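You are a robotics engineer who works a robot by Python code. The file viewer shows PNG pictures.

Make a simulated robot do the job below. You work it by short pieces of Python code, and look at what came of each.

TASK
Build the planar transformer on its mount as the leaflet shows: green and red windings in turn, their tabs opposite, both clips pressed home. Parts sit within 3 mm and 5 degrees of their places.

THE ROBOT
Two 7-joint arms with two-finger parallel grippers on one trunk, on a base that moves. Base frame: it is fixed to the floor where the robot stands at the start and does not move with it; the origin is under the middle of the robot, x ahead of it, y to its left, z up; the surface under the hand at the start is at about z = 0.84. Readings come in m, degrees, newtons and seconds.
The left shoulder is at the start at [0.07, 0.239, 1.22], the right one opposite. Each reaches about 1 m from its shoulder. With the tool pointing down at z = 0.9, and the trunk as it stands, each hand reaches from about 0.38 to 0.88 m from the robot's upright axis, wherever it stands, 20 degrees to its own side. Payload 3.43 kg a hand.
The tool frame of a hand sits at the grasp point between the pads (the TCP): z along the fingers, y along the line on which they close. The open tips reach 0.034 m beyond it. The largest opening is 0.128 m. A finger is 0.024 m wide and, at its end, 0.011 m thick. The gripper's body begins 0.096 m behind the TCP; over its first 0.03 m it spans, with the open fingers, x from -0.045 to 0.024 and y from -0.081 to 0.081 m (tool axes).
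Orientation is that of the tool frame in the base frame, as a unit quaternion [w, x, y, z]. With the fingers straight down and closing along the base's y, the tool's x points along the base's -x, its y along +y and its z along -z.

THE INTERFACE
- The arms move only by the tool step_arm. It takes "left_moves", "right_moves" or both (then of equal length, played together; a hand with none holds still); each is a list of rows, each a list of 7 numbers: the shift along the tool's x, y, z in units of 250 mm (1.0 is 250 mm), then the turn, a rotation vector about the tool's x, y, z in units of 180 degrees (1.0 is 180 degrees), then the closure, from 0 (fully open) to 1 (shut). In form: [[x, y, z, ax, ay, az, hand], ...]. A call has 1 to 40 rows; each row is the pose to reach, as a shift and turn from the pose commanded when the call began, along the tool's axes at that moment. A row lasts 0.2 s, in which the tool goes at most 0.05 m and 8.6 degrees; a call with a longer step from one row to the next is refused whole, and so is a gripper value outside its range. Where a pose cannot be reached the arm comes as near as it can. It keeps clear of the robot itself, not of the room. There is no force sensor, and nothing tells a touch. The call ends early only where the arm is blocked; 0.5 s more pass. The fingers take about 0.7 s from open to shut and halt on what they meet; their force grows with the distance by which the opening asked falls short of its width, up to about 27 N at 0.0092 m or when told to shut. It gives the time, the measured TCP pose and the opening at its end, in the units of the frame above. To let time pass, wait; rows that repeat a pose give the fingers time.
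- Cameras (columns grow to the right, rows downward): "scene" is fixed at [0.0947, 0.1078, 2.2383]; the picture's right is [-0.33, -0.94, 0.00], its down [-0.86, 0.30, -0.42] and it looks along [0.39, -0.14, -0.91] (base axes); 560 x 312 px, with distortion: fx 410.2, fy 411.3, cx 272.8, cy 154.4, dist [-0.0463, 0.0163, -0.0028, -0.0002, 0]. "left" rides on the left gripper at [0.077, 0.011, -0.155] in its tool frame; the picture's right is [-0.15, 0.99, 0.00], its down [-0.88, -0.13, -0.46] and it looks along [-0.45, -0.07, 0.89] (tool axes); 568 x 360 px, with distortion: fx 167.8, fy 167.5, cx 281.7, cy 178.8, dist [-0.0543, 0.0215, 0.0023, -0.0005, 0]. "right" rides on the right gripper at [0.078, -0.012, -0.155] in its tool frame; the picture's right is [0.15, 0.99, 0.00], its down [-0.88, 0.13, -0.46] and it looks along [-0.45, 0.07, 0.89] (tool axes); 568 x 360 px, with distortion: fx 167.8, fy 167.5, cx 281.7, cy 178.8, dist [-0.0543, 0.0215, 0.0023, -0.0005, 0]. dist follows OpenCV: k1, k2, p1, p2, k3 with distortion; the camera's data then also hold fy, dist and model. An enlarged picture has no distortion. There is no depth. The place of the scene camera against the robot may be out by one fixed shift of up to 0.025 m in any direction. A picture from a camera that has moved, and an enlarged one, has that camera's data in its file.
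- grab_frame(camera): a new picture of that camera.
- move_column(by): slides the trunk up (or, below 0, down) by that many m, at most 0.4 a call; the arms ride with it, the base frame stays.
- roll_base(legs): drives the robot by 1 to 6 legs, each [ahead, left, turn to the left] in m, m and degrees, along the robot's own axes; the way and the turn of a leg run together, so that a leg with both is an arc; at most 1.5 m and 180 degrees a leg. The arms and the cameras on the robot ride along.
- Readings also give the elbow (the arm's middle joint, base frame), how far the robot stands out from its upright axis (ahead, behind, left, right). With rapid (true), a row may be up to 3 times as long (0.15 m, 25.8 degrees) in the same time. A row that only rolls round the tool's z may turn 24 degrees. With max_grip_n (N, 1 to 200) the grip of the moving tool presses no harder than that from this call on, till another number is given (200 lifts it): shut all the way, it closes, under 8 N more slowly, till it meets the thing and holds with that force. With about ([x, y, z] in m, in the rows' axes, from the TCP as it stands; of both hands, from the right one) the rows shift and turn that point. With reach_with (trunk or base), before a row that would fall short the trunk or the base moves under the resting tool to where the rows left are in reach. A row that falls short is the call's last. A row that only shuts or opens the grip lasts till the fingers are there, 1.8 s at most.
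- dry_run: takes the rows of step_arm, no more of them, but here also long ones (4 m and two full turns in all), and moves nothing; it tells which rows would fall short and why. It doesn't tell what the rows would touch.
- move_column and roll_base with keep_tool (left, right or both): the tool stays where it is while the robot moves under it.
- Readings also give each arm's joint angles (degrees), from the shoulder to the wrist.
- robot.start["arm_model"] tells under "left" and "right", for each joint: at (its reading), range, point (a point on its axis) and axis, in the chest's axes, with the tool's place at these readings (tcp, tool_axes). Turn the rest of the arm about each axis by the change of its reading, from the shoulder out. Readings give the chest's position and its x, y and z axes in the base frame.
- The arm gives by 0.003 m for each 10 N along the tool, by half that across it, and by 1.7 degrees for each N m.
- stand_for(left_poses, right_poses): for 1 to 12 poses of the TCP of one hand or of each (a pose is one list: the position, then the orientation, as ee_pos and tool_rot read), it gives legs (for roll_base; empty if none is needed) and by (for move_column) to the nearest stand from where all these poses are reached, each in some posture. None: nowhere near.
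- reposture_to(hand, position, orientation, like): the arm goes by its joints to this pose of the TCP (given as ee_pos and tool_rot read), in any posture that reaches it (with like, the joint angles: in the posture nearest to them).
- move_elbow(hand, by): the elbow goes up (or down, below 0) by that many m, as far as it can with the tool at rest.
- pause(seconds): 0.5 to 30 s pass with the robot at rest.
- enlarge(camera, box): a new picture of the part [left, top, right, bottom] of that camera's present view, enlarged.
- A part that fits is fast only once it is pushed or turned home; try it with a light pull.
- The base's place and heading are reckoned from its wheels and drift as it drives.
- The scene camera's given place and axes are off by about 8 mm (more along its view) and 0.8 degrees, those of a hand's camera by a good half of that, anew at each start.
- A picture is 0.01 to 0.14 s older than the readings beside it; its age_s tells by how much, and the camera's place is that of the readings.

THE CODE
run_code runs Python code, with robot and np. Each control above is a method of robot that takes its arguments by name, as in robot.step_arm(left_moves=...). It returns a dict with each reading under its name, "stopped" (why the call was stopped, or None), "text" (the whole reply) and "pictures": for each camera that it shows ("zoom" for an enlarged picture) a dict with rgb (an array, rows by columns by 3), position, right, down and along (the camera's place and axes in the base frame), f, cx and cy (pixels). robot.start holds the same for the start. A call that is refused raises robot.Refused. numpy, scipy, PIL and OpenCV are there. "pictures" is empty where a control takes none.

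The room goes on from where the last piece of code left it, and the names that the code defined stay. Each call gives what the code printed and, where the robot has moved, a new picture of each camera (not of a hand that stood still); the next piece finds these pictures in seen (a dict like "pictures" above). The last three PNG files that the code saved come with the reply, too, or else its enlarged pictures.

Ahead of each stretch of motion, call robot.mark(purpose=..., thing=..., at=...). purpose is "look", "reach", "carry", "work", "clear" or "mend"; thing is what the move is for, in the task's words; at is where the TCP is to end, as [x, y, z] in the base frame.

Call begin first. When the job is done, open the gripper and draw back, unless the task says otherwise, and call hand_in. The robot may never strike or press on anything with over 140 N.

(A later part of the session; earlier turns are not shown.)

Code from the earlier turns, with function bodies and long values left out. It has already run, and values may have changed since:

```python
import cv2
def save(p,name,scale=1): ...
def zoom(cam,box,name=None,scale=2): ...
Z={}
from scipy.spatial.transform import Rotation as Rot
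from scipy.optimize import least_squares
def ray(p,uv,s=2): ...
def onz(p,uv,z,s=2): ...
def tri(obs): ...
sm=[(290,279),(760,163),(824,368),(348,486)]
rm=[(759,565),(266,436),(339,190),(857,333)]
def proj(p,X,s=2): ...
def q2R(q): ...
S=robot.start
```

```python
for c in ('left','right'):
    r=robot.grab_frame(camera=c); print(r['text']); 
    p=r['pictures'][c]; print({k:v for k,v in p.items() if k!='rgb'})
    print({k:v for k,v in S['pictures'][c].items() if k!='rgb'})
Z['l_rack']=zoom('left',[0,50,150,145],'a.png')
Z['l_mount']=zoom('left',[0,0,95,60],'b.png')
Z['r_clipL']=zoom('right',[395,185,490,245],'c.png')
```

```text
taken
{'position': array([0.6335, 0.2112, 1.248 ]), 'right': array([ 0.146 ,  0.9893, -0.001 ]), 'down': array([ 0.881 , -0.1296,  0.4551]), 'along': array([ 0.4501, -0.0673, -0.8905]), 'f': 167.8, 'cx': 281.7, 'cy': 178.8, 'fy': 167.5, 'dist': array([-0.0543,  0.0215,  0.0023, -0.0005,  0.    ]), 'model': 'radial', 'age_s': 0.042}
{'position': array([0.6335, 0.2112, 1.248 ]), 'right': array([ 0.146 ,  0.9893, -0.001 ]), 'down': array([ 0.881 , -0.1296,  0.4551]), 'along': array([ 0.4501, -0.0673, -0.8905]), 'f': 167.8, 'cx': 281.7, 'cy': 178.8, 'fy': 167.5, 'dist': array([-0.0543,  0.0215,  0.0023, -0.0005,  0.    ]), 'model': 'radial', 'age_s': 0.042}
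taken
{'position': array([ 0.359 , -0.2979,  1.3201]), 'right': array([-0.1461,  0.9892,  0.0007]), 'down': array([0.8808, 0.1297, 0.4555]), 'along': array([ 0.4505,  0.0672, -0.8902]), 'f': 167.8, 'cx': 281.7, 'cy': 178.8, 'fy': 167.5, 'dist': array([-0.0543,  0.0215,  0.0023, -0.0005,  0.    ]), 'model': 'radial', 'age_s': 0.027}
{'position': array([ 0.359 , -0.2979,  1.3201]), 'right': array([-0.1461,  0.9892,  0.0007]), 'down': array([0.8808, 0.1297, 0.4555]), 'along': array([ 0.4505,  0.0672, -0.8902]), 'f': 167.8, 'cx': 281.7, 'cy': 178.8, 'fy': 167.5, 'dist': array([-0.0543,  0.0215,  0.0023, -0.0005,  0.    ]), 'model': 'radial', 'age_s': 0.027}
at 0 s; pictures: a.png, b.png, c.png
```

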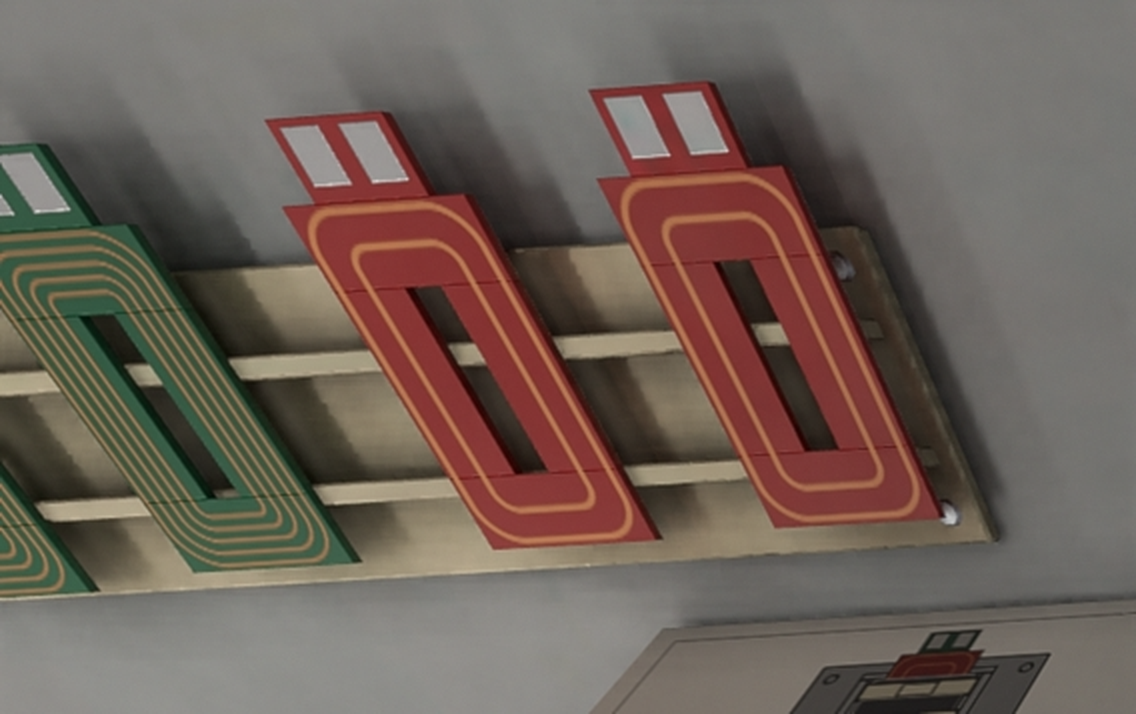

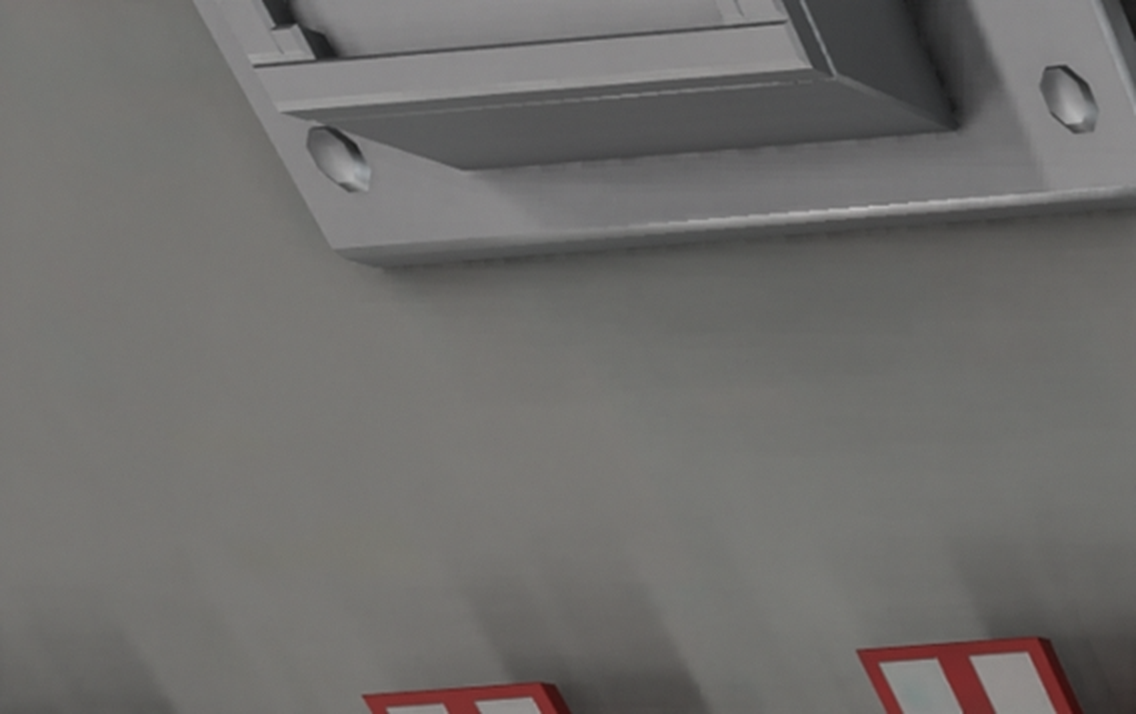

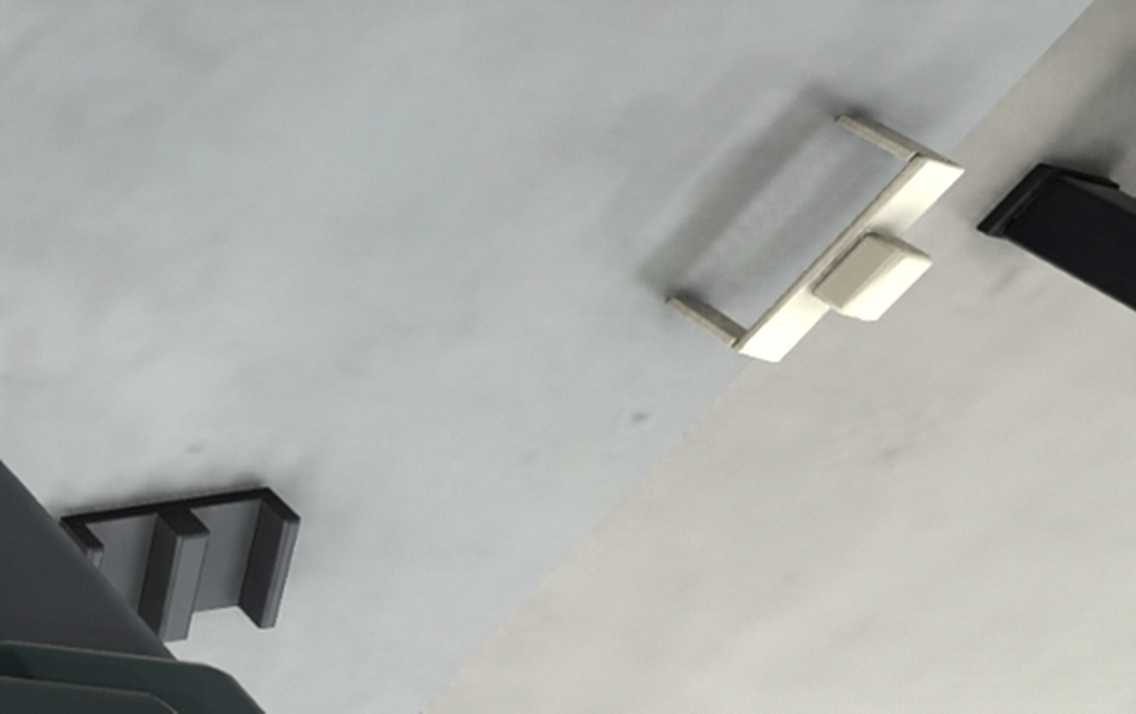

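```python
camof=lambda k:{'s':'scene','r':'right','l':'left'}[k[0]]
OBS=[]
def ob(name,**kw):
    for k,uv in kw.items(): OBS.append((name,k,uv))
ob('B1',s_mount=(290,279),r_mount=(759,565),l_mount=(1069,99))
ob('B2',s_mount=(760,163),r_mount=(266,436),l_mount=(338,158))
ob('B3',s_mount=(824,368),r_mount=(339,190))
ob('B4',s_mount=(348,486),r_mount=(857,333))
ob('rimFR',s_mount=(693,149),r_mount=(359,486),l_mount=(279,111))
ob('rimFL',s_mount=(370,228),r_mount=(710,577),l_mount=(812,68))
ob('rimNR',s_mount=(763,374),r_mount=(446,207))
ob('rimNL',s_mount=(436,454),r_mount=(818,313))
ob('R1tabm',l_rack=(589,90),r_f2=(231,88),s_rack=(242,493))
ob('R1nm',l_rack=(597,179),r_f2=(166,152),s_rack=(252,443))
ob('R1fm',l_rack=(776,527),r_f2=(62,461),s_rack=(191,239))
ob('R1fp',r_f2=(248,501),s_rack=(68,267))
ob('R1np',r_f2=(368,198),s_rack=(126,471))
ob('R1pm',l_rack=(636,127),r_f2=(252,129),s_rack=(216,478))
ob('R1pp',l_rack=(696,123),r_f2=(316,144),s_rack=(176,487))
ob('R2pm',l_rack=(317,156),r_rack=(769,294),s_rack=(436,422))
ob('R2pp',l_rack=(375,152),r_rack=(808,301),s_rack=(397,431))
ob('R2fm',l_rack=(494,549),r_rack=(681,482),s_rack=(404,186))
ob('G1pm',r_f1=(961,136),s_rack=(672,362))
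ob('G1pp',r_f1=(1031,152),s_rack=(633,371),l_rack=(38,182))
ob('G1fm',r_f1=(829,495),l_rack=(193,572))
ob('G2pm',r_f1=(569,59),s_rack=(882,302))
ob('G2pp',r_f1=(643,77),s_rack=(843,312))
ob('CLnp',l_clip=(653,104),r_clipL=(965,169),s_clipL=(513,431))
ob('CLnm',l_clip=(572,109),r_clipL=(918,153),s_clipL=(567,418))
ob('CLfp',l_clip=(565,604),r_clipL=(778,361),s_clipL=(486,165))
ob('CLfm',l_clip=(489,606),r_clipL=(738,349),s_clipL=(538,154))
ob('CLfootn',l_clip=(506,164),r_clipL=(836,118),s_clipL=(592,440))
ob('CLfootf',l_clip=(438,613),r_clipL=(667,299),s_clipL=(566,186))
ob('Enp',l_core=(611,179),s_core=(524,469),r_clipL=(267,487))
ob('Enm',l_core=(331,326),s_core=(723,326),r_clipL=(60,519))
ob('Efp',l_core=(713,399),s_core=(411,318),r_clipL=(275,626))
ob('spot1',l_core=(453,146),s_core=(645,469),r_clipL=(196,448))
ob('spot2',s_clipL=(451,52),r_clipL=(639,416))
FING=[('r_f1',(.0115,-.064,.034),(683,183)),('r_f1',(-.0115,-.064,.034),(686,399)),('r_f2',(.0115,.064,.034),(456,185)),('r_f2',(-.0115,.064,.034),(392,378)),
      ('l_f1',(.0115,-.064,.034),(616,175)),('l_f1',(-.0115,-.064,.034),(673,360)),('l_core',(.0115,.064,.034),(743,388)),('l_core',(-.0115,.064,.034),(745,592))]
def camR(p):
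    R=np.c_[p['right'],p['down'],p['along']]; U,_,V=np.linalg.svd(R); return U@V
def orth(R):
    U,_,V=np.linalg.svd(R); return U@V
# nominal camera in tool frame
NOM={'left':(orth(np.c_[[-0.146,0.9893,0],[-0.8796,-0.1297,-0.458],[-0.453,-0.0672,0.889]]),np.array([0.077,0.011,-0.155])),
     'right':(orth(np.c_[[0.146,0.9893,0],[-0.8796,0.1297,-0.458],[-0.453,0.0672,0.889]]),np.array([0.078,-0.012,-0.155]))}
def corr(p,c):
    R=camR(p); q=dict(p); R2=R@Rot.from_rotvec(c[3:]).as_matrix()
    q['position']=np.array(p['position'])+R@c[:3]; q['right'],q['down'],q['along']=R2.T
    return q
def intool(p,h):
    q=dict(p); q['position']=NOM[h][1]; q['right'],q['down'],q['along']=NOM[h][0].T; return q
CAMS=['scene','left','right']
def BA(verbose=True):
    global CAL,LM
    names=sorted(set(o[0] for o in OBS))
    X0=[tri([(Z[k],uv) for n,k,uv in OBS if n==m])[0] for m in names]
    def res(x):
        c={m:x[6*i:6*i+6] for i,m in enumerate(CAMS)}; X=x[18:].reshape(-1,3); r=[]
        P={k:corr(Z[k],c[camof(k)]) for k in set(o[1] for o in OBS)}
        for n,k,uv in OBS: r+=list((proj(P[k],X[names.index(n)])[0]-uv)/2.)
        for k,Xt,uv in FING: r+=list((proj(corr(intool(Z[k],camof(k)),c[camof(k)]),np.array(Xt))[0]-uv)/6.)
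        r+=list(c['scene'][:3]/.02)+list(c['scene'][3:]/.012)
        for h in ('left','right'): r+=list(c[h][:3]/np.array([.003,.003,.006]))+list(c[h][3:]/.006)
        return np.array(r)
    s=least_squares(res,np.r_[np.zeros(18),np.ravel(X0)],loss='soft_l1',x_scale=.001)
    CAL={m:s.x[6*i:6*i+6] for i,m in enumerate(CAMS)}; LM=dict(zip(names,s.x[18:].reshape(-1,3)))
    if verbose:
        r=res(s.x)
        for m in CAMS: print(m,CAL[m][:3]*1000,np.degrees(CAL[m][3:]))
        for n in names: print(n,LM[n],[np.round(r[2*i:2*i+2]*2,1).tolist() for i,o in enumerate(OBS) if o[0]==n])
        print(r[2*len(OBS):2*len(OBS)+2*len(FING)]*6)
BA()
```

```text
scene [  6.2435 -13.9078  26.298 ] [ 0.0095 -0.5843  0.3617]
left [ 1.007  -0.8459 -8.0944] [ 0.021  -0.3294  0.0215]
right [ 1.7959 -1.6154  1.9117] [-0.062  0.222 -0.11 ]
B1 [ 0.4399 -0.0993  0.8424] [[0.5, 0.0], [0.7, -0.2], [-0.0, 0.3]]
B2 [ 0.4279 -0.2269  0.8424] [[0.2, 0.8], [0.3, 0.1], [-0.2, 0.5]]
B3 [ 0.3724 -0.2215  0.8414] [[-0.2, -0.2], [-0.1, -0.2]]
B4 [ 0.3843 -0.094   0.8421] [[0.0, 0.1], [0.0, 0.1]]
CLfm [0.6363 0.3777 0.8614] [[0.6, 0.7], [0.1, 0.5], [1.5, 1.3]]
CLfootf [0.6359 0.3778 0.8374] [[0.1, -2.3], [-1.3, -0.1], [-1.1, -3.8]]
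CLfootn [0.5665 0.3857 0.8377] [[0.1, -1.2], [-1.1, -0.9], [-1.1, -5.3]]
CLfp [0.6379 0.3911 0.8623] [[0.7, 0.2], [-0.1, -0.2], [1.0, -0.0]]
CLnm [0.5643 0.3864 0.8602] [[-2.5, 1.2], [2.9, 0.5], [-0.8, 4.8]]
CLnp [0.566  0.3991 0.8624] [[0.4, 0.4], [0.4, -0.7], [0.8, -0.2]]
Efp [0.7729 0.3118 0.8521] [[-0.3, 0.0], [-0.3, 0.5], [-0.2, 0.4]]
Enm [0.7495 0.2334 0.8371] [[-0.8, 0.4], [-0.9, -0.8], [0.8, -2.3]]
Enp [0.7267 0.295  0.8371] [[-0.9, -0.1], [-1.3, -0.7], [0.3, -0.8]]
G1fm [ 0.6033 -0.3914  0.8554] [[0.0, -0.0], [-0.0, 0.0]]
G1pm [ 0.5009 -0.363   0.8561] [[0.1, -0.2], [-0.1, -0.3]]
G1pp [ 0.5027 -0.3461  0.8547] [[0.0, -0.6], [-0.8, 0.8], [-0.4, 1.3]]
G2pm [ 0.4946 -0.4542  0.8613] [[-0.0, 0.1], [0.0, 0.1]]
G2pp [ 0.4959 -0.4368  0.8623] [[0.1, -0.3], [-0.0, -0.5]]
R1fm [ 0.6189 -0.1951  0.8552] [[-0.3, 0.4], [-0.2, -0.3], [-0.9, 0.3]]
R1fp [ 0.6234 -0.1419  0.8565] [[-0.2, 0.4], [-0.0, 0.8]]
R1nm [ 0.5259 -0.1869  0.8552] [[0.1, 0.5], [0.9, -0.4], [1.4, -0.6]]
R1np [ 0.5309 -0.1331  0.8553] [[-0.2, 0.9], [0.3, 1.8]]
R1pm [ 0.5165 -0.1671  0.8558] [[0.1, 0.1], [0.4, -0.1], [0.8, -0.3]]
R1pp [ 0.5182 -0.1501  0.8556] [[0.0, 0.2], [0.2, 0.1], [0.5, 0.3]]
R1tabm [ 0.5069 -0.1748  0.8553] [[-0.0, 0.5], [0.5, -0.1], [0.9, 0.3]]
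R2fm [ 0.6113 -0.2893  0.855 ] [[0.1, -0.5], [-0.9, 1.9], [-0.1, 0.7]]
R2pm [ 0.5091 -0.2613  0.8553] [[-0.0, 0.5], [1.3, -0.6], [0.8, -0.2]]
R2pp [ 0.5106 -0.2442  0.8553] [[0.0, -0.2], [-0.6, 0.9], [-0.1, 0.6]]
rimFL [ 0.4407 -0.1199  0.8649] [[-1.6, -0.8], [-2.4, 0.2], [0.2, -1.1]]
rimFR [ 0.4325 -0.2069  0.8653] [[0.1, -1.6], [-1.1, 0.8], [0.7, -1.9]]
rimNL [ 0.38   -0.1145  0.8666] [[-0.6, -0.9], [-0.1, -0.9]]
rimNR [ 0.3716 -0.2011  0.8641] [[0.4, 0.4], [0.1, 0.5]]
spot1 [0.7151 0.2631 0.8372] [[1.2, -0.1], [1.7, 0.4], [-0.4, 1.0]]
spot2 [0.6816 0.3994 0.8371] [[0.1, 1.3], [-0.5, 1.6]]
[ 1.9195  2.264  -0.9692 -2.3217 -0.9983 -1.2638  1.3224 -0.0337 -0.9588  0.9594  0.3761  2.8554  0.2002 -0.5809  0.2711 -2.5045]
at 0 s; pictures: none, as the robot has not moved
```

```python
def C(k): return corr(Z[k],CAL[camof(k)])
def Rz(d): return Rot.from_euler('z',d,degrees=True).as_matrix()
def ortho(p,c,yaw,z,w=0.11,h=0.08,res=0.0001,grid=0.005,gain=1.0):
    # picture: right = -v (local y), up = +u (local x)
    nx,ny=int(w/res),int(h/res)
    V,U=np.meshgrid(-(np.arange(nx)-nx/2)*res,-(np.arange(ny)-ny/2)*res)
    P=np.c_[U.ravel(),V.ravel(),np.zeros(U.size)]@Rz(yaw).T+np.array([c[0],c[1],z])
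    uv=proj(p,P,1).reshape(ny,nx,2).astype(np.float32)
    im=cv2.remap(p['rgb'],uv[...,0],uv[...,1],cv2.INTER_CUBIC)
    im=np.clip(im.astype(float)*gain,0,255).astype(np.uint8)
    if grid:
        g=int(round(grid/res))
        for i in range(nx//2%g,nx,g):
            for j in range(ny//2%g,ny,g):
                cv2.circle(im,(i,j),2 if (i==nx//2 or j==ny//2) else 1,(255,255,0) if (i==nx//2 or j==ny//2) else (0,120,255),-1)
    return im
MC=np.mean([LM[b] for b in ('B1','B2','B3','B4')],0); d=LM['B1']+LM['B4']-LM['B2']-LM['B3']; MY=-np.degrees(np.arctan2(d[0],d[1])); print(MC,MY)
save(ortho(C('r_mount'),MC,MY,0.865),'a.png'); save(ortho(C('s_mount'),MC,MY,0.865),'b.png')
EC=np.array([0.761,0.2725,0.837]); d=LM['Enp']-LM['Enm']; EY=-np.degrees(np.arctan2(d[0],d[1])); print(EY,np.linalg.norm(d))
save(ortho(C('l_core'),EC,EY,0.852,gain=1.7),'c.png')
```

```text
[ 0.4061 -0.1604  0.8421] -5.355554063033506
20.278089170584796 0.06563460702800583
at 0 s; pictures: a.png, b.png, c.png
```

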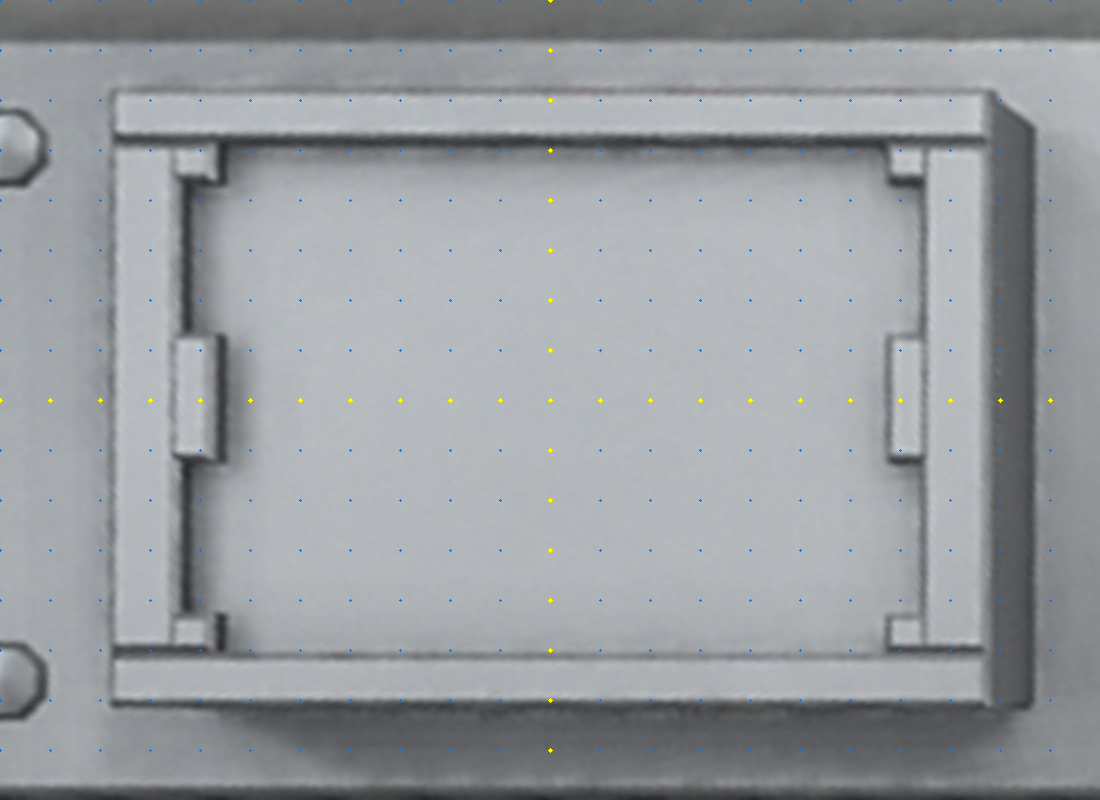

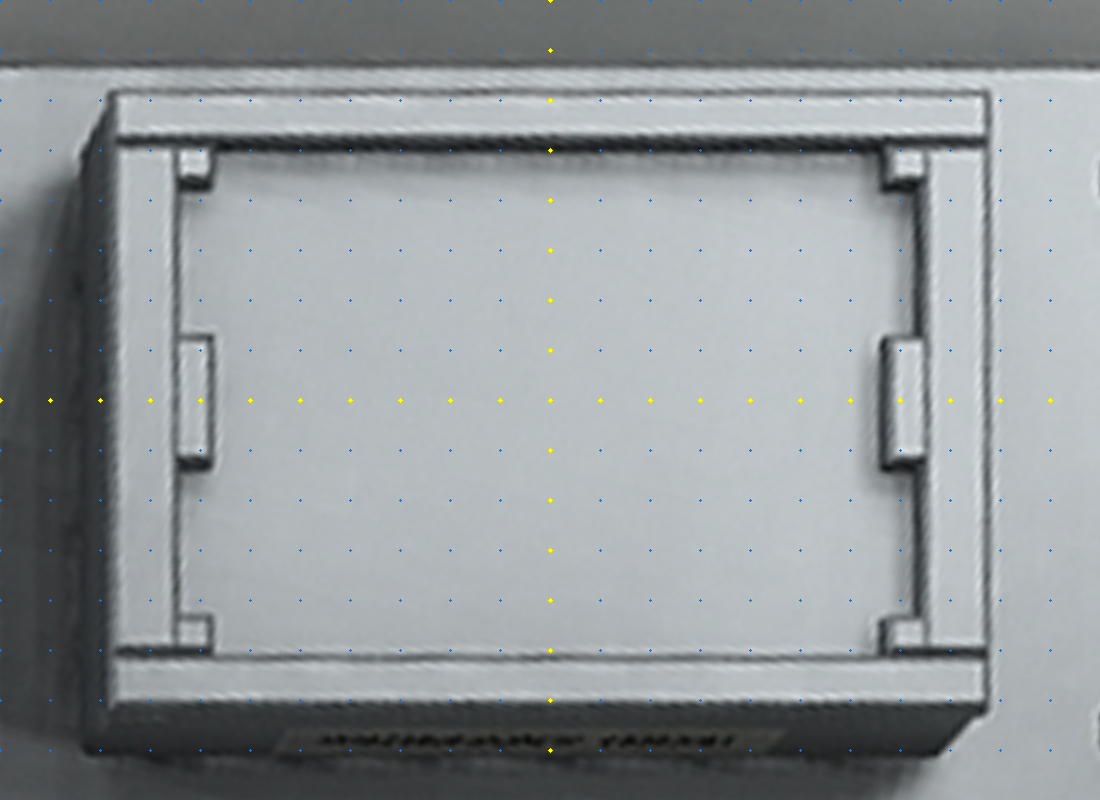

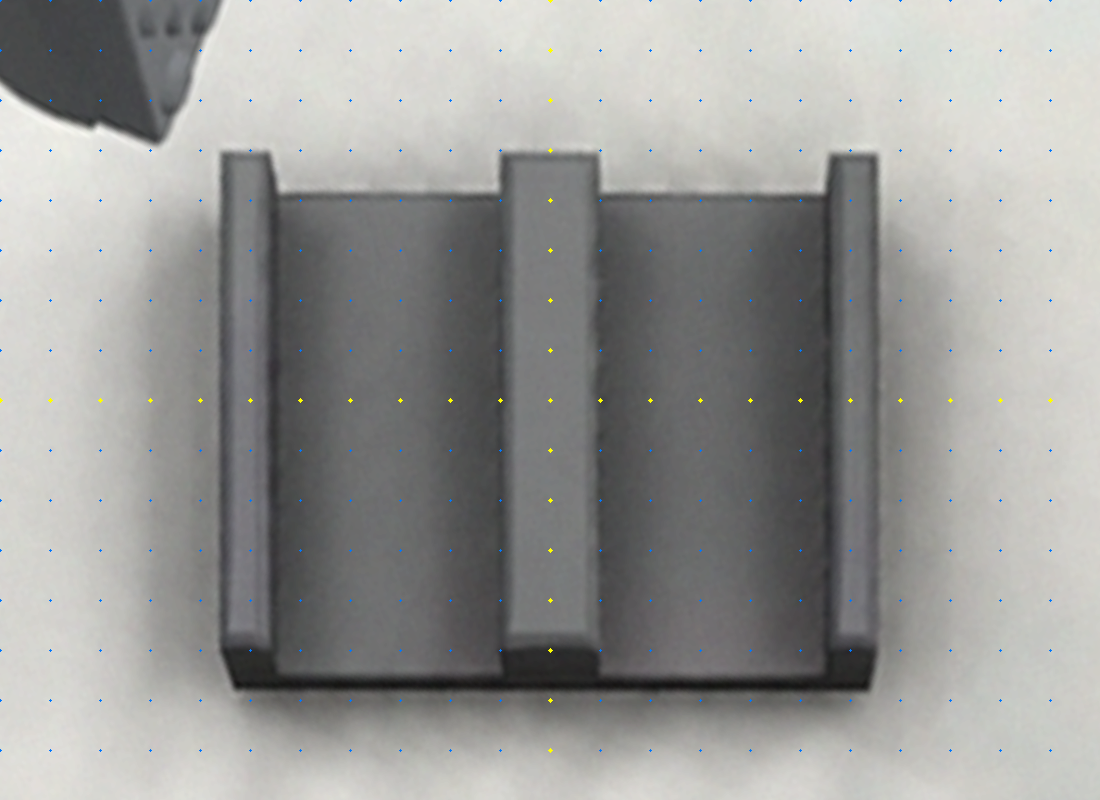

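```python
Z['s_leaf']=zoom('scene',[185,75,335,190])
p=C('s_leaf')
BL=onz(p,(144,296),.837,1);BR=onz(p,(452,222),.837,1); e=(BL-BR)/np.linalg.norm(BL-BR)
o,d=ray(p,(437,23),1); TR=o+d*((BR-o)@e)/(d@e); print('leaf',BL,BR,TR)
RC=np.array([0.565,-0.37,0]);
save(ortho(C('r_rack'),RC,MY,0.8553,w=0.56,h=0.2,res=0.0004,grid=0.01),'a.png')
save(ortho(C('r_f1'),[0.557,-0.36],MY,0.8553,w=0.12,h=0.14,res=0.00015,grid=0.005),'b.png')
save(ortho(C('l_rack'),[0.5745,-0.164],MY,0.8553,w=0.12,h=0.14,res=0.00015,grid=0.005),'c.png')
```

```text
leaf [0.6819 0.154  0.837 ] [ 0.6456 -0.271   0.837 ] [ 0.7942 -0.2837  1.099 ]
at 0 s; pictures: a.png, b.png, c.png
```

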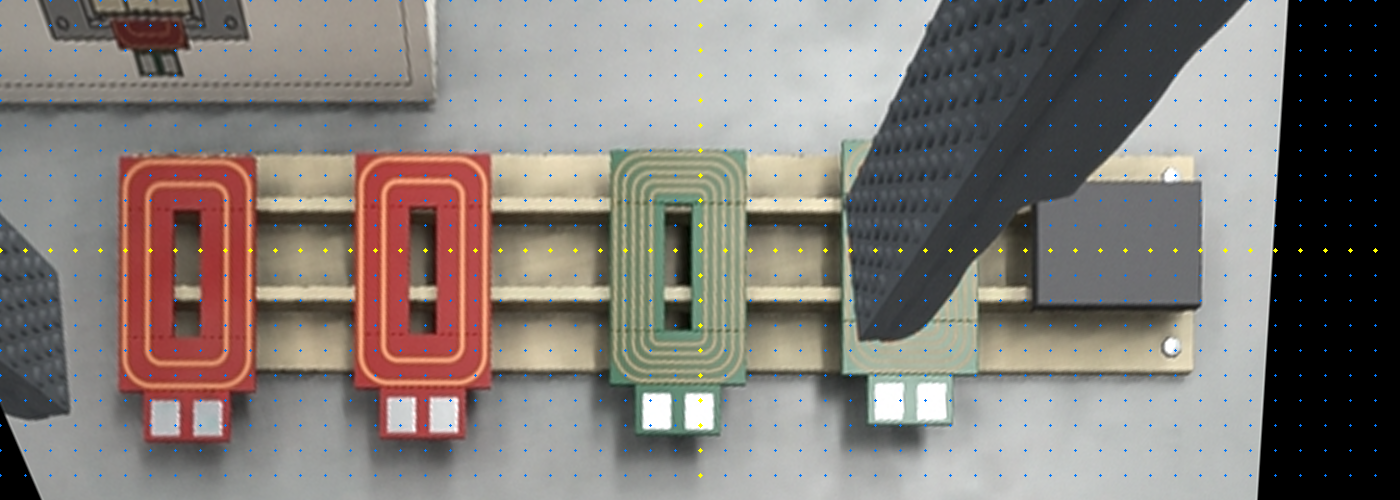

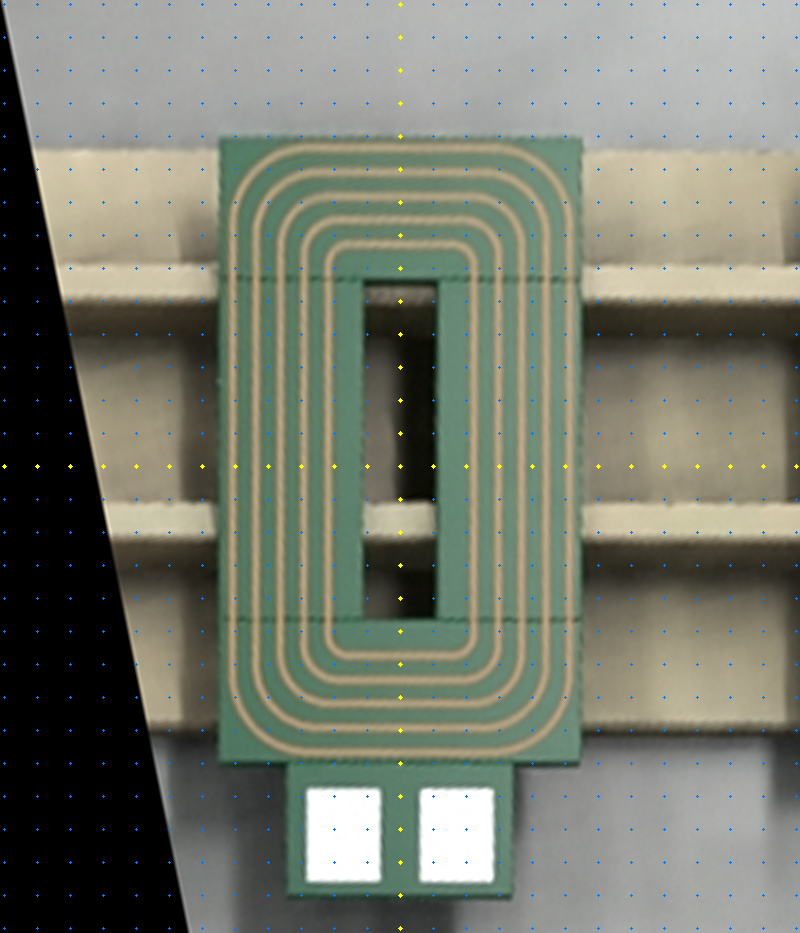

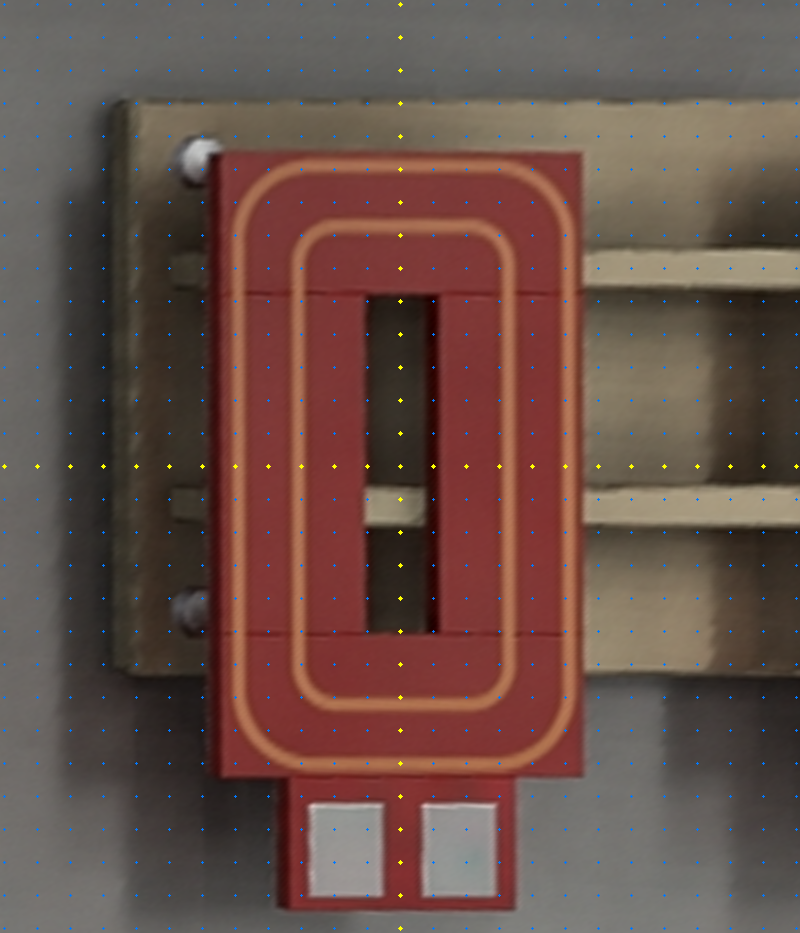

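```python
Z['r_clipR']=zoom('right',[196,185,291,245],'a.png')
p=C('s_clipR')
cr=[onz(p,uv,.862) for uv in [(500,191),(545,181),(620,401),(572,406)]]; print(cr,np.mean(cr,0))
print('knobL',[tri([(C('l_clip'),a),(C('r_clipL'),b)]) for a,b in [((644,277),(931,261)),((618,432),(871,321)),((584,279),(900,252))]])
R0=np.diag([-1.,1,-1])
def RT(psi): return Rz(psi)@R0
def R2q(R):
    q=Rot.from_matrix(R).as_quat(); return [q[3],q[0],q[1],q[2]]
CMD={h:dict(p=np.array(S[h+'_ee_pos'],float),psi=0.0,g=0.0) for h in ('left','right')}
def rows_from(h,poses):
    c=CMD[h]; R=RT(c['psi']); out=[]
    for x,y,z,psi,g in poses:
        d=R.T@(np.array([x,y,z])-c['p'])/0.25
        a=-(psi-c['psi']); a=(a+180)%360-180
        out.append([float(d[0]),float(d[1]),float(d[2]),0.,0.,float(a/180),float(g)])
    return out
r=robot.dry_run(left_moves=rows_from('left',[(.761,.2725,.96,20.3,0),(.761,.2725,.878,20.3,0),(.73,.27,.96,20.3,0),(.55,.2,.97,10,0),(.406,-.16,.96,-5.4,0),(.406,-.16,.90,-5.4,0)]),
  right_moves=rows_from('right',[(.55,-.45,.98,-95.4,0)]*6)); print(r['text'])
r=robot.dry_run(right_moves=rows_from('right',[(.55,-.45,.98,-95.4,0),(.55,-.45,.88,-95.4,0),(.4,-.16,.95,-95.4,0),(.4,-.16,.89,-95.4,0),(.56,-.26,.95,-95.4,0),(.56,-.26,.88,-95.4,0),(.48,-.21,.95,-185.4,0),(.415,-.16,.95,-275.4,0),(.415,-.16,.89,-275.4,0),(.55,-.36,.95,-275.4,0),(.55,-.36,.88,-275.4,0),(.4,-.16,.95,-275.4,0),(.4,-.16,.89,-275.4,0),(.565,-.16,.88,-275.4,0)])); print(r['text']); print(r.keys())
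```

```text
[array([ 0.7956, -0.371 ,  0.862 ]), array([ 0.7943, -0.3845,  0.862 ]), array([ 0.7212, -0.3765,  0.862 ]), array([ 0.7242, -0.3631,  0.862 ])] [ 0.7588 -0.3738  0.862 ]
knobL [(array([0.5911, 0.3945, 0.8736]), array([0.0003, 0.0003])), (array([0.6131, 0.3922, 0.8735]), array([0.0006, 0.0006])), (array([0.5899, 0.385 , 0.8727]), array([0.0004, 0.0004]))]
every row is in reach
right hand would fall short: row 7, 8, 10, 11, 12, 14 (row 7: joint 7 at its end (1 is at the shoulder); short by 0.047 m and 109.0 degrees; another posture of the arm reaches the last pose; with reach_with the robot looks for a place from which the rows are in reach)
dict_keys(['stopped', 'text', 'right hand would fall short', 'pictures'])
at 0 s; pictures: scene, a.png
```

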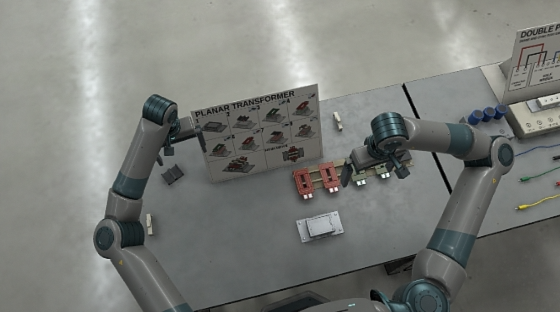

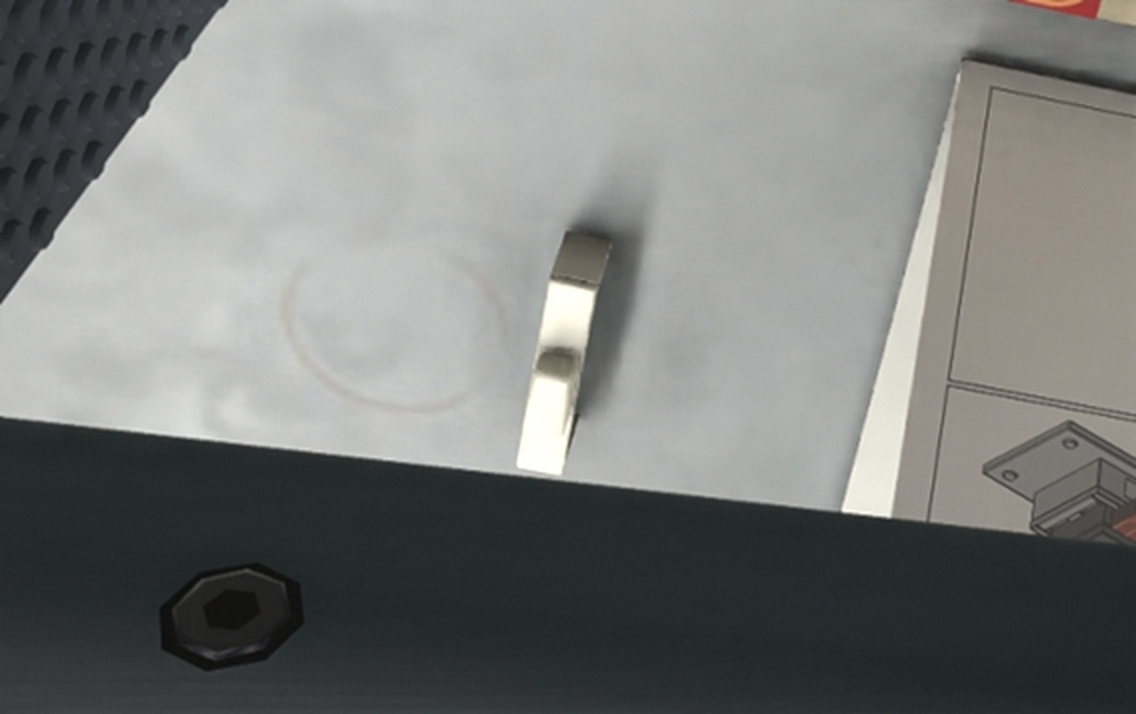

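```python
def rows_from(h,poses):
    c=CMD[h]; R=RT(c['psi']); out=[]
    for x,y,z,psi,g in poses:
        d=R.T@(np.array([x,y,z])-c['p'])/0.25
        a=-(psi-c['psi'])
        out.append([float(d[0]),float(d[1]),float(d[2]),0.,0.,float(a/180),float(g)])
    return out
for seq in ([(.55,-.45,.98,-95.4,0),(.55,-.45,.88,-95.4,0),(.4,-.16,.95,-95.4,0),(.4,-.16,.89,-95.4,0),(.56,-.26,.95,-95.4,0),(.56,-.26,.88,-95.4,0),(.48,-.21,.95,-185.4,0),(.415,-.16,.95,-275.4,0),(.415,-.16,.89,-275.4,0),(.55,-.36,.95,-275.4,0),(.55,-.36,.88,-275.4,0),(.4,-.16,.95,-275.4,0),(.4,-.16,.89,-275.4,0),(.565,-.16,.88,-275.4,0)],
   [(.55,-.45,.98,84.6,0),(.55,-.45,.88,84.6,0),(.4,-.16,.95,84.6,0),(.4,-.16,.89,84.6,0)]):
    try:
        r=robot.dry_run(right_moves=rows_from('right',seq)); print(r['text'])
    except Exception as e: print('ERR',e)
# own forward model, to see the wrist's margin
AM=S['arm_model']
def FK(h,q):
    m=AM[h]; P=np.array(m['point'],float); A=np.array(m['axis'],float); R=np.eye(3); t=np.zeros(3); pts=[]
    for i in range(7):
        pts.append(R@P[i]+t)
        Ri=Rot.from_rotvec(A[i]/np.linalg.norm(A[i])*np.radians(q[i]-m['at'][i])).as_matrix()
        t=t+R@(P[i]-Ri@P[i]); R=R@Ri
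    return R@np.array(m['tcp'])+t+S['chest position'],R@np.array(m['tool_axes']).T,np.array(pts)+S['chest position']
def IK(h,p,psi,q0,w=1e-5):
    rg=np.array(AM[h]['range']); q0=np.clip(q0,rg[:,0]+.1,rg[:,1]-.1)
    def f(q):
        t,R,_=FK(h,q); return np.r_[t-p,0.3*Rot.from_matrix(R@RT(psi).T).as_rotvec(),w*(q-q0)]
    s=least_squares(f,q0,bounds=(rg[:,0],rg[:,1])); return s.x,np.abs(s.fun[:6]).max()
q=np.array(S['right_joint angles'])
for x,y,z,psi in [(.55,-.45,.98,-95.4),(.55,-.45,.88,-95.4),(.4,-.16,.95,-95.4),(.4,-.16,.89,-95.4),(.56,-.26,.88,-95.4),(.48,-.21,.95,-185.4),(.415,-.16,.95,-275.4),(.415,-.16,.89,-275.4),(.55,-.36,.88,-275.4),(.565,-.16,.88,-275.4)]:
    q,e=IK('right',np.array([x,y,z]),psi,q); print((x,y,z,psi),q.round(0),round(e,4),FK('right',q)[2][3])
q=np.array(S['left_joint angles'])
for x,y,z,psi in [(.761,.2725,.96,20.3),(.761,.2725,.878,20.3),(.55,.2,.97,10),(.406,-.16,.96,-5.4),(.406,-.16,.90,-5.4)]:
    q,e=IK('left',np.array([x,y,z]),psi,q); print((x,y,z,psi),q.round(0),round(e,4),FK('left',q)[2][3])
```

```text
right hand would fall short: row 8, 9, 12, 13, 14 (row 8: joint 6, 7 at its end (1 is at the shoulder); short by 0.012 m and 12.0 degrees; another posture of the arm reaches the last pose; with reach_with the robot looks for a place from which the rows are in reach)
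right hand would fall short: row 1, 2, 3 (row 1: joint 7 at its end (1 is at the shoulder); short by 0.124 m and 39.0 degrees; another posture of the arm reaches the last pose; with reach_with the robot looks for a place from which the rows are in reach)
(0.55, -0.45, 0.98, -95.4) [ 74.  67. -69. 105. -95.  97. -48.] 0.0 [ 0.2617 -0.6221  1.176 ]
(0.55, -0.45, 0.88, -95.4) [  65.   66.  -73.  102. -101.   86.  -49.] 0.0 [ 0.2581 -0.6186  1.1428]
(0.4, -0.16, 0.95, -95.4) [ 73.  40. -76. 139. -97. 101.  12.] 0.0 [ 0.4036 -0.4924  1.1236]
(0.4, -0.16, 0.89, -95.4) [  66.   41.  -81.  137. -107.   98.    9.] 0.0 [ 0.3884 -0.4958  1.0873]
(0.56, -0.26, 0.88, -95.4) [  69.   48.  -78.  109. -104.   91.  -25.] 0.0 [ 0.3639 -0.5355  1.1166]
(0.48, -0.21, 0.95, -185.4) [ 71.  46. -72. 126. -98. 101.  83.] 0.0 [ 0.376  -0.5262  1.126 ]
(0.415, -0.16, 0.95, -275.4) [  52.   38.  -51.  133. -103.  115.  172.] 0.0257 [ 0.3599 -0.4836  1.0171]
(0.415, -0.16, 0.89, -275.4) [  44.   36.  -53.  133. -114.  115.  172.] 0.0125 [ 0.3364 -0.4716  0.9749]
(0.55, -0.36, 0.88, -275.4) [  47.   52.  -46.  108. -112.  104.  139.] 0.0 [ 0.2904 -0.5649  1.045 ]
(0.565, -0.16, 0.88, -275.4) [  53.   29.  -54.  107. -118.  112.  157.] 0.0 [ 0.3901 -0.4264  1.0026]
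(0.761, 0.2725, 0.96, 20.3) [  76.   27.  -62.   61.   68. -102.   49.] 0.0 [0.456  0.4065 1.138 ]
(0.761, 0.2725, 0.878, 20.3) [ 70.  26. -64.  58.  66. -95.  48.] 0.0 [0.4483 0.4004 1.0987]
(0.55, 0.2, 0.97, 10) [  68.   39.  -62.  113.   79. -109.   78.] 0.0 [0.4008 0.4855 1.103 ]
(0.406, -0.16, 0.96, -5.4) [  69.   -7.  -75.  105.   74. -112.  101.] 0.0 [0.4657 0.1516 1.0787]
(0.406, -0.16, 0.9, -5.4) [  65.   -6.  -80.  104.   68. -107.   99.] 0.0 [0.4552 0.1625 1.0467]
at 0 s; pictures: scene
```

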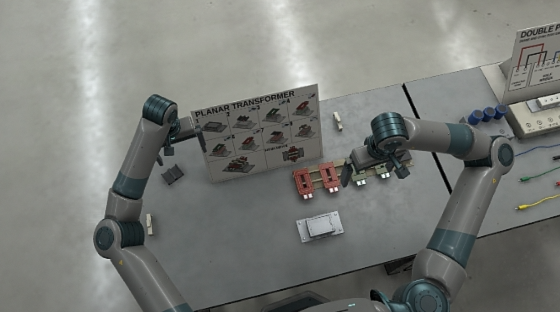

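```python
from scipy.interpolate import PchipInterpolator
def G(gap): return float(np.clip(1-gap/0.128,0,1))
def cur(h): c=CMD[h]; return np.r_[c['p'],c['psi'],c['g']]
def path(h,wps,v=0.04,w=7.5,n=None,start=None,rnd=0.03,nmin=2):
    """smooth path through waypoints (x,y,z,psi,g), corners rounded, eased ends"""
    W=np.vstack([cur(h) if start is None else start]+[np.array(a,float) for a in wps])
    cost=lambda D:np.maximum(np.maximum(np.linalg.norm(D[:,:3],axis=1)/v,np.abs(D[:,3])/w),1e-6)
    pts=[W[0]]
    for i in range(1,len(W)-1):
        a,b,c=W[i-1],W[i],W[i+1]
        fa=min(.5,rnd/max(np.linalg.norm((b-a)[:3]),1e-6)); fc=min(.5,rnd/max(np.linalg.norm((c-b)[:3]),1e-6))
        A=b+(a-b)*fa; Cc=b+(c-b)*fc
        for t in np.linspace(0,1,12): pts.append((1-t)**2*A+2*t*(1-t)*b+t*t*Cc)
    pts.append(W[-1]); pts=np.array(pts)
    s=np.r_[0,np.cumsum(cost(np.diff(pts,axis=0)))]
    if n is None: n=max(nmin,int(np.ceil(s[-1]+1.5)))
    sp=np.ones(n)
    if n>=5: sp[0]=.5; sp[-1]=.3; sp[-2]=.7
    elif n>=2: sp[-1]=.5
    t=np.cumsum(sp)/sp.sum()*s[-1]
    return [np.array([np.interp(a,s,pts[:,k]) for k in range(5)]) for a in t]
LOG=[]; LAST={}
def go(left=None,right=None,dry=False,quiet=False,**kw):
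    a={}
    if left is not None: a['left_moves']=rows_from('left',left)
    if right is not None: a['right_moves']=rows_from('right',right)
    if dry: print(robot.dry_run(**a)['text']); return
    r=robot.step_arm(**a,**kw)
    for h,P in (('left',left),('right',right)):
        if P is not None: CMD[h]=dict(p=np.array(P[-1][:3],float),psi=float(P[-1][3]),g=float(P[-1][4]))
    LOG.append((r,{h:cur(h) for h in CMD})); LAST.update(r)
    if r['stopped']: print('STOPPED',r['stopped']); print(r['text'])
    if not quiet:
        for h,P in (('left',left),('right',right)):
            if P is None: continue
            e=Rot.from_matrix(q2R(r[h+'_tool_rot'])@RT(CMD[h]['psi']).T).as_rotvec(degrees=True)
            print(h,'cmd',cur(h),'err mm',((np.array(r[h+'_ee_pos'])-CMD[h]['p'])*1000).round(1),'deg',e.round(2),'gap',r[h+'_finger_gap'],r[h+'_joint angles'])
        print('t',r['t'],'base',r['robot x, y, heading'],'chest',r['chest position'])
    return r
PL=path('left',[(.761,.2725,.99,20.3,G(.088)),(.761,.2725,.916,20.3,G(.088))],n=15,rnd=.05)
PR=path('right',[(.5444,-.4525,.99,-85,0),(.5444,-.4525,.92,-95.36,0)],n=15,rnd=.05)
print(np.array(PR))
go(PL,PR,dry=True)
```

```text
[[  0.4412  -0.2928   1.1594  -3.589    0.    ]
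 [  0.4503  -0.3069   1.1445 -10.767    0.    ]
 [  0.4594  -0.321    1.1296 -17.9451   0.    ]
 [  0.4685  -0.3351   1.1146 -25.1231   0.    ]
 [  0.4776  -0.3491   1.0997 -32.3011   0.    ]
 [  0.4867  -0.3632   1.0847 -39.4791   0.    ]
 [  0.4958  -0.3773   1.0698 -46.6571   0.    ]
 [  0.5049  -0.3914   1.0549 -53.8352   0.    ]
 [  0.514   -0.4055   1.0399 -61.0132   0.    ]
 [  0.5231  -0.4195   1.025  -68.1912   0.    ]
 [  0.5319  -0.4331   1.0089 -75.3692   0.    ]
 [  0.5395  -0.445    0.9887 -82.5473   0.    ]
 [  0.5443  -0.4524   0.9583 -89.6475   0.    ]
 [  0.5444  -0.4525   0.9315 -93.6602   0.    ]
 [  0.5444  -0.4525   0.92   -95.36     0.    ]]
every row is in reach
at 0 s; pictures: scene
```

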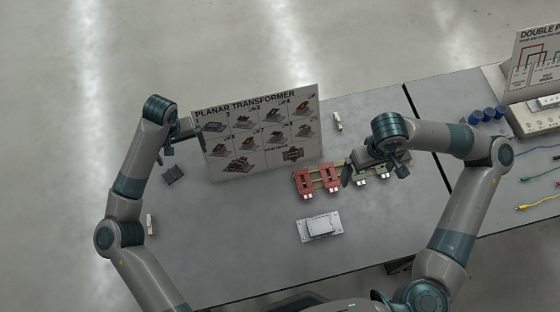

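```python
robot.mark(purpose='reach',thing='E core (left hand) and first green winding (right hand)',at=[.761,.2725,.916])
r=go(PL,PR)
print(r['pictures'].keys())
def toolpose(p,h):
    R=camR(p)@NOM[h][0].T; return np.array(p['position'])-R@NOM[h][1],R
for h in ('left','right'):
    p=robot.grab_frame(camera=h)['pictures'][h]; t,R=toolpose(p,h); print(h,t,r[h+'_ee_pos'],Rot.from_matrix(R@RT(CMD[h]['psi']).T).as_rotvec(degrees=True))
```

```text
left cmd [ 0.761   0.2725  0.916  20.3     0.3125] err mm [-1.6  0.   0.4] deg [-0.09 -0.13 -0.15] gap 0.0883 [78.1, 29.6, -75.5, 63.0, 76.9, -92.5, 51.9]
right cmd [  0.5444  -0.4525   0.92   -95.36     0.    ] err mm [-0.1  1.5  2.2] deg [ 0.16 -0.01  0.25] gap 0.1281 [78.3, 68.7, -84.0, 105.8, -95.4, 86.3, -47.8]
t 4.3 base [-0.0022, -0.0009, -0.1] chest [0.006, -0.001, 1.2166]
dict_keys([])
left [0.7589 0.2723 0.916 ] [0.7594, 0.2725, 0.9164] [-0.074   0.0456 -0.2504]
right [ 0.5449 -0.4512  0.9208] [0.5443, -0.451, 0.9222] [0.3211 0.093  0.2325]
at 4 s; pictures: scene, right, left
```

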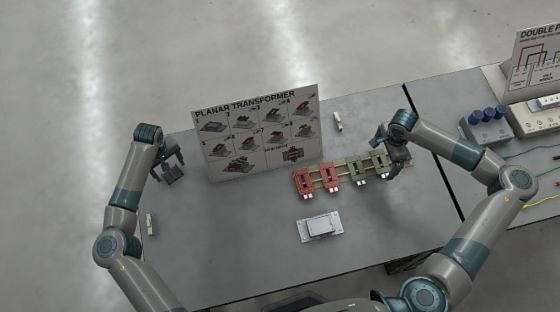

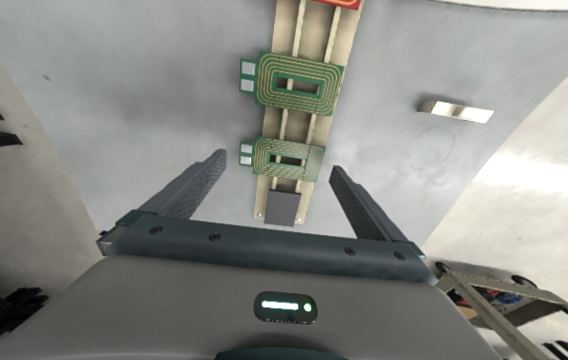

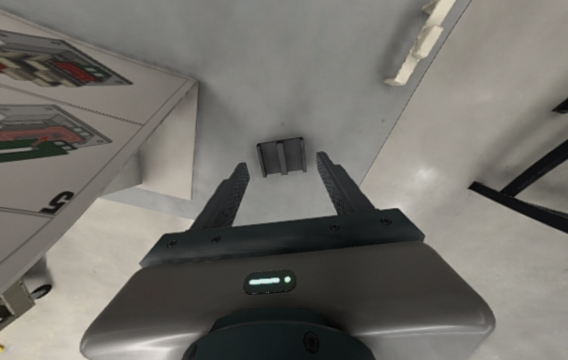

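```python
def shot(key,box,name=None):
    h=camof(key); p=zoom(h,box,name); p['cam']=h
    if h!='scene': p['cmd']=cur(h); p['gap']=LAST[h+'_finger_gap']; p['ee']=np.array(LAST[h+'_ee_pos']); p['q']=LAST[h+'_tool_rot']
    Z[key]=p; return p
shot('l1_core',[234,125,329,185],'a.png')
shot('r1_G2',[215,120,345,202],'b.png')
shot('r1_G1',[230,42,350,118])
shot('r1_plate',[238,175,333,235])
shot('r1_clip',[408,80,503,140],'c.png')
shot('l1_clip',[340,0,490,95])
shot('s1_rack',[340,140,424,187]); shot('s1_rackR',[280,158,364,205]);
```

```text
at 4 s; pictures: a.png, b.png, c.png
```

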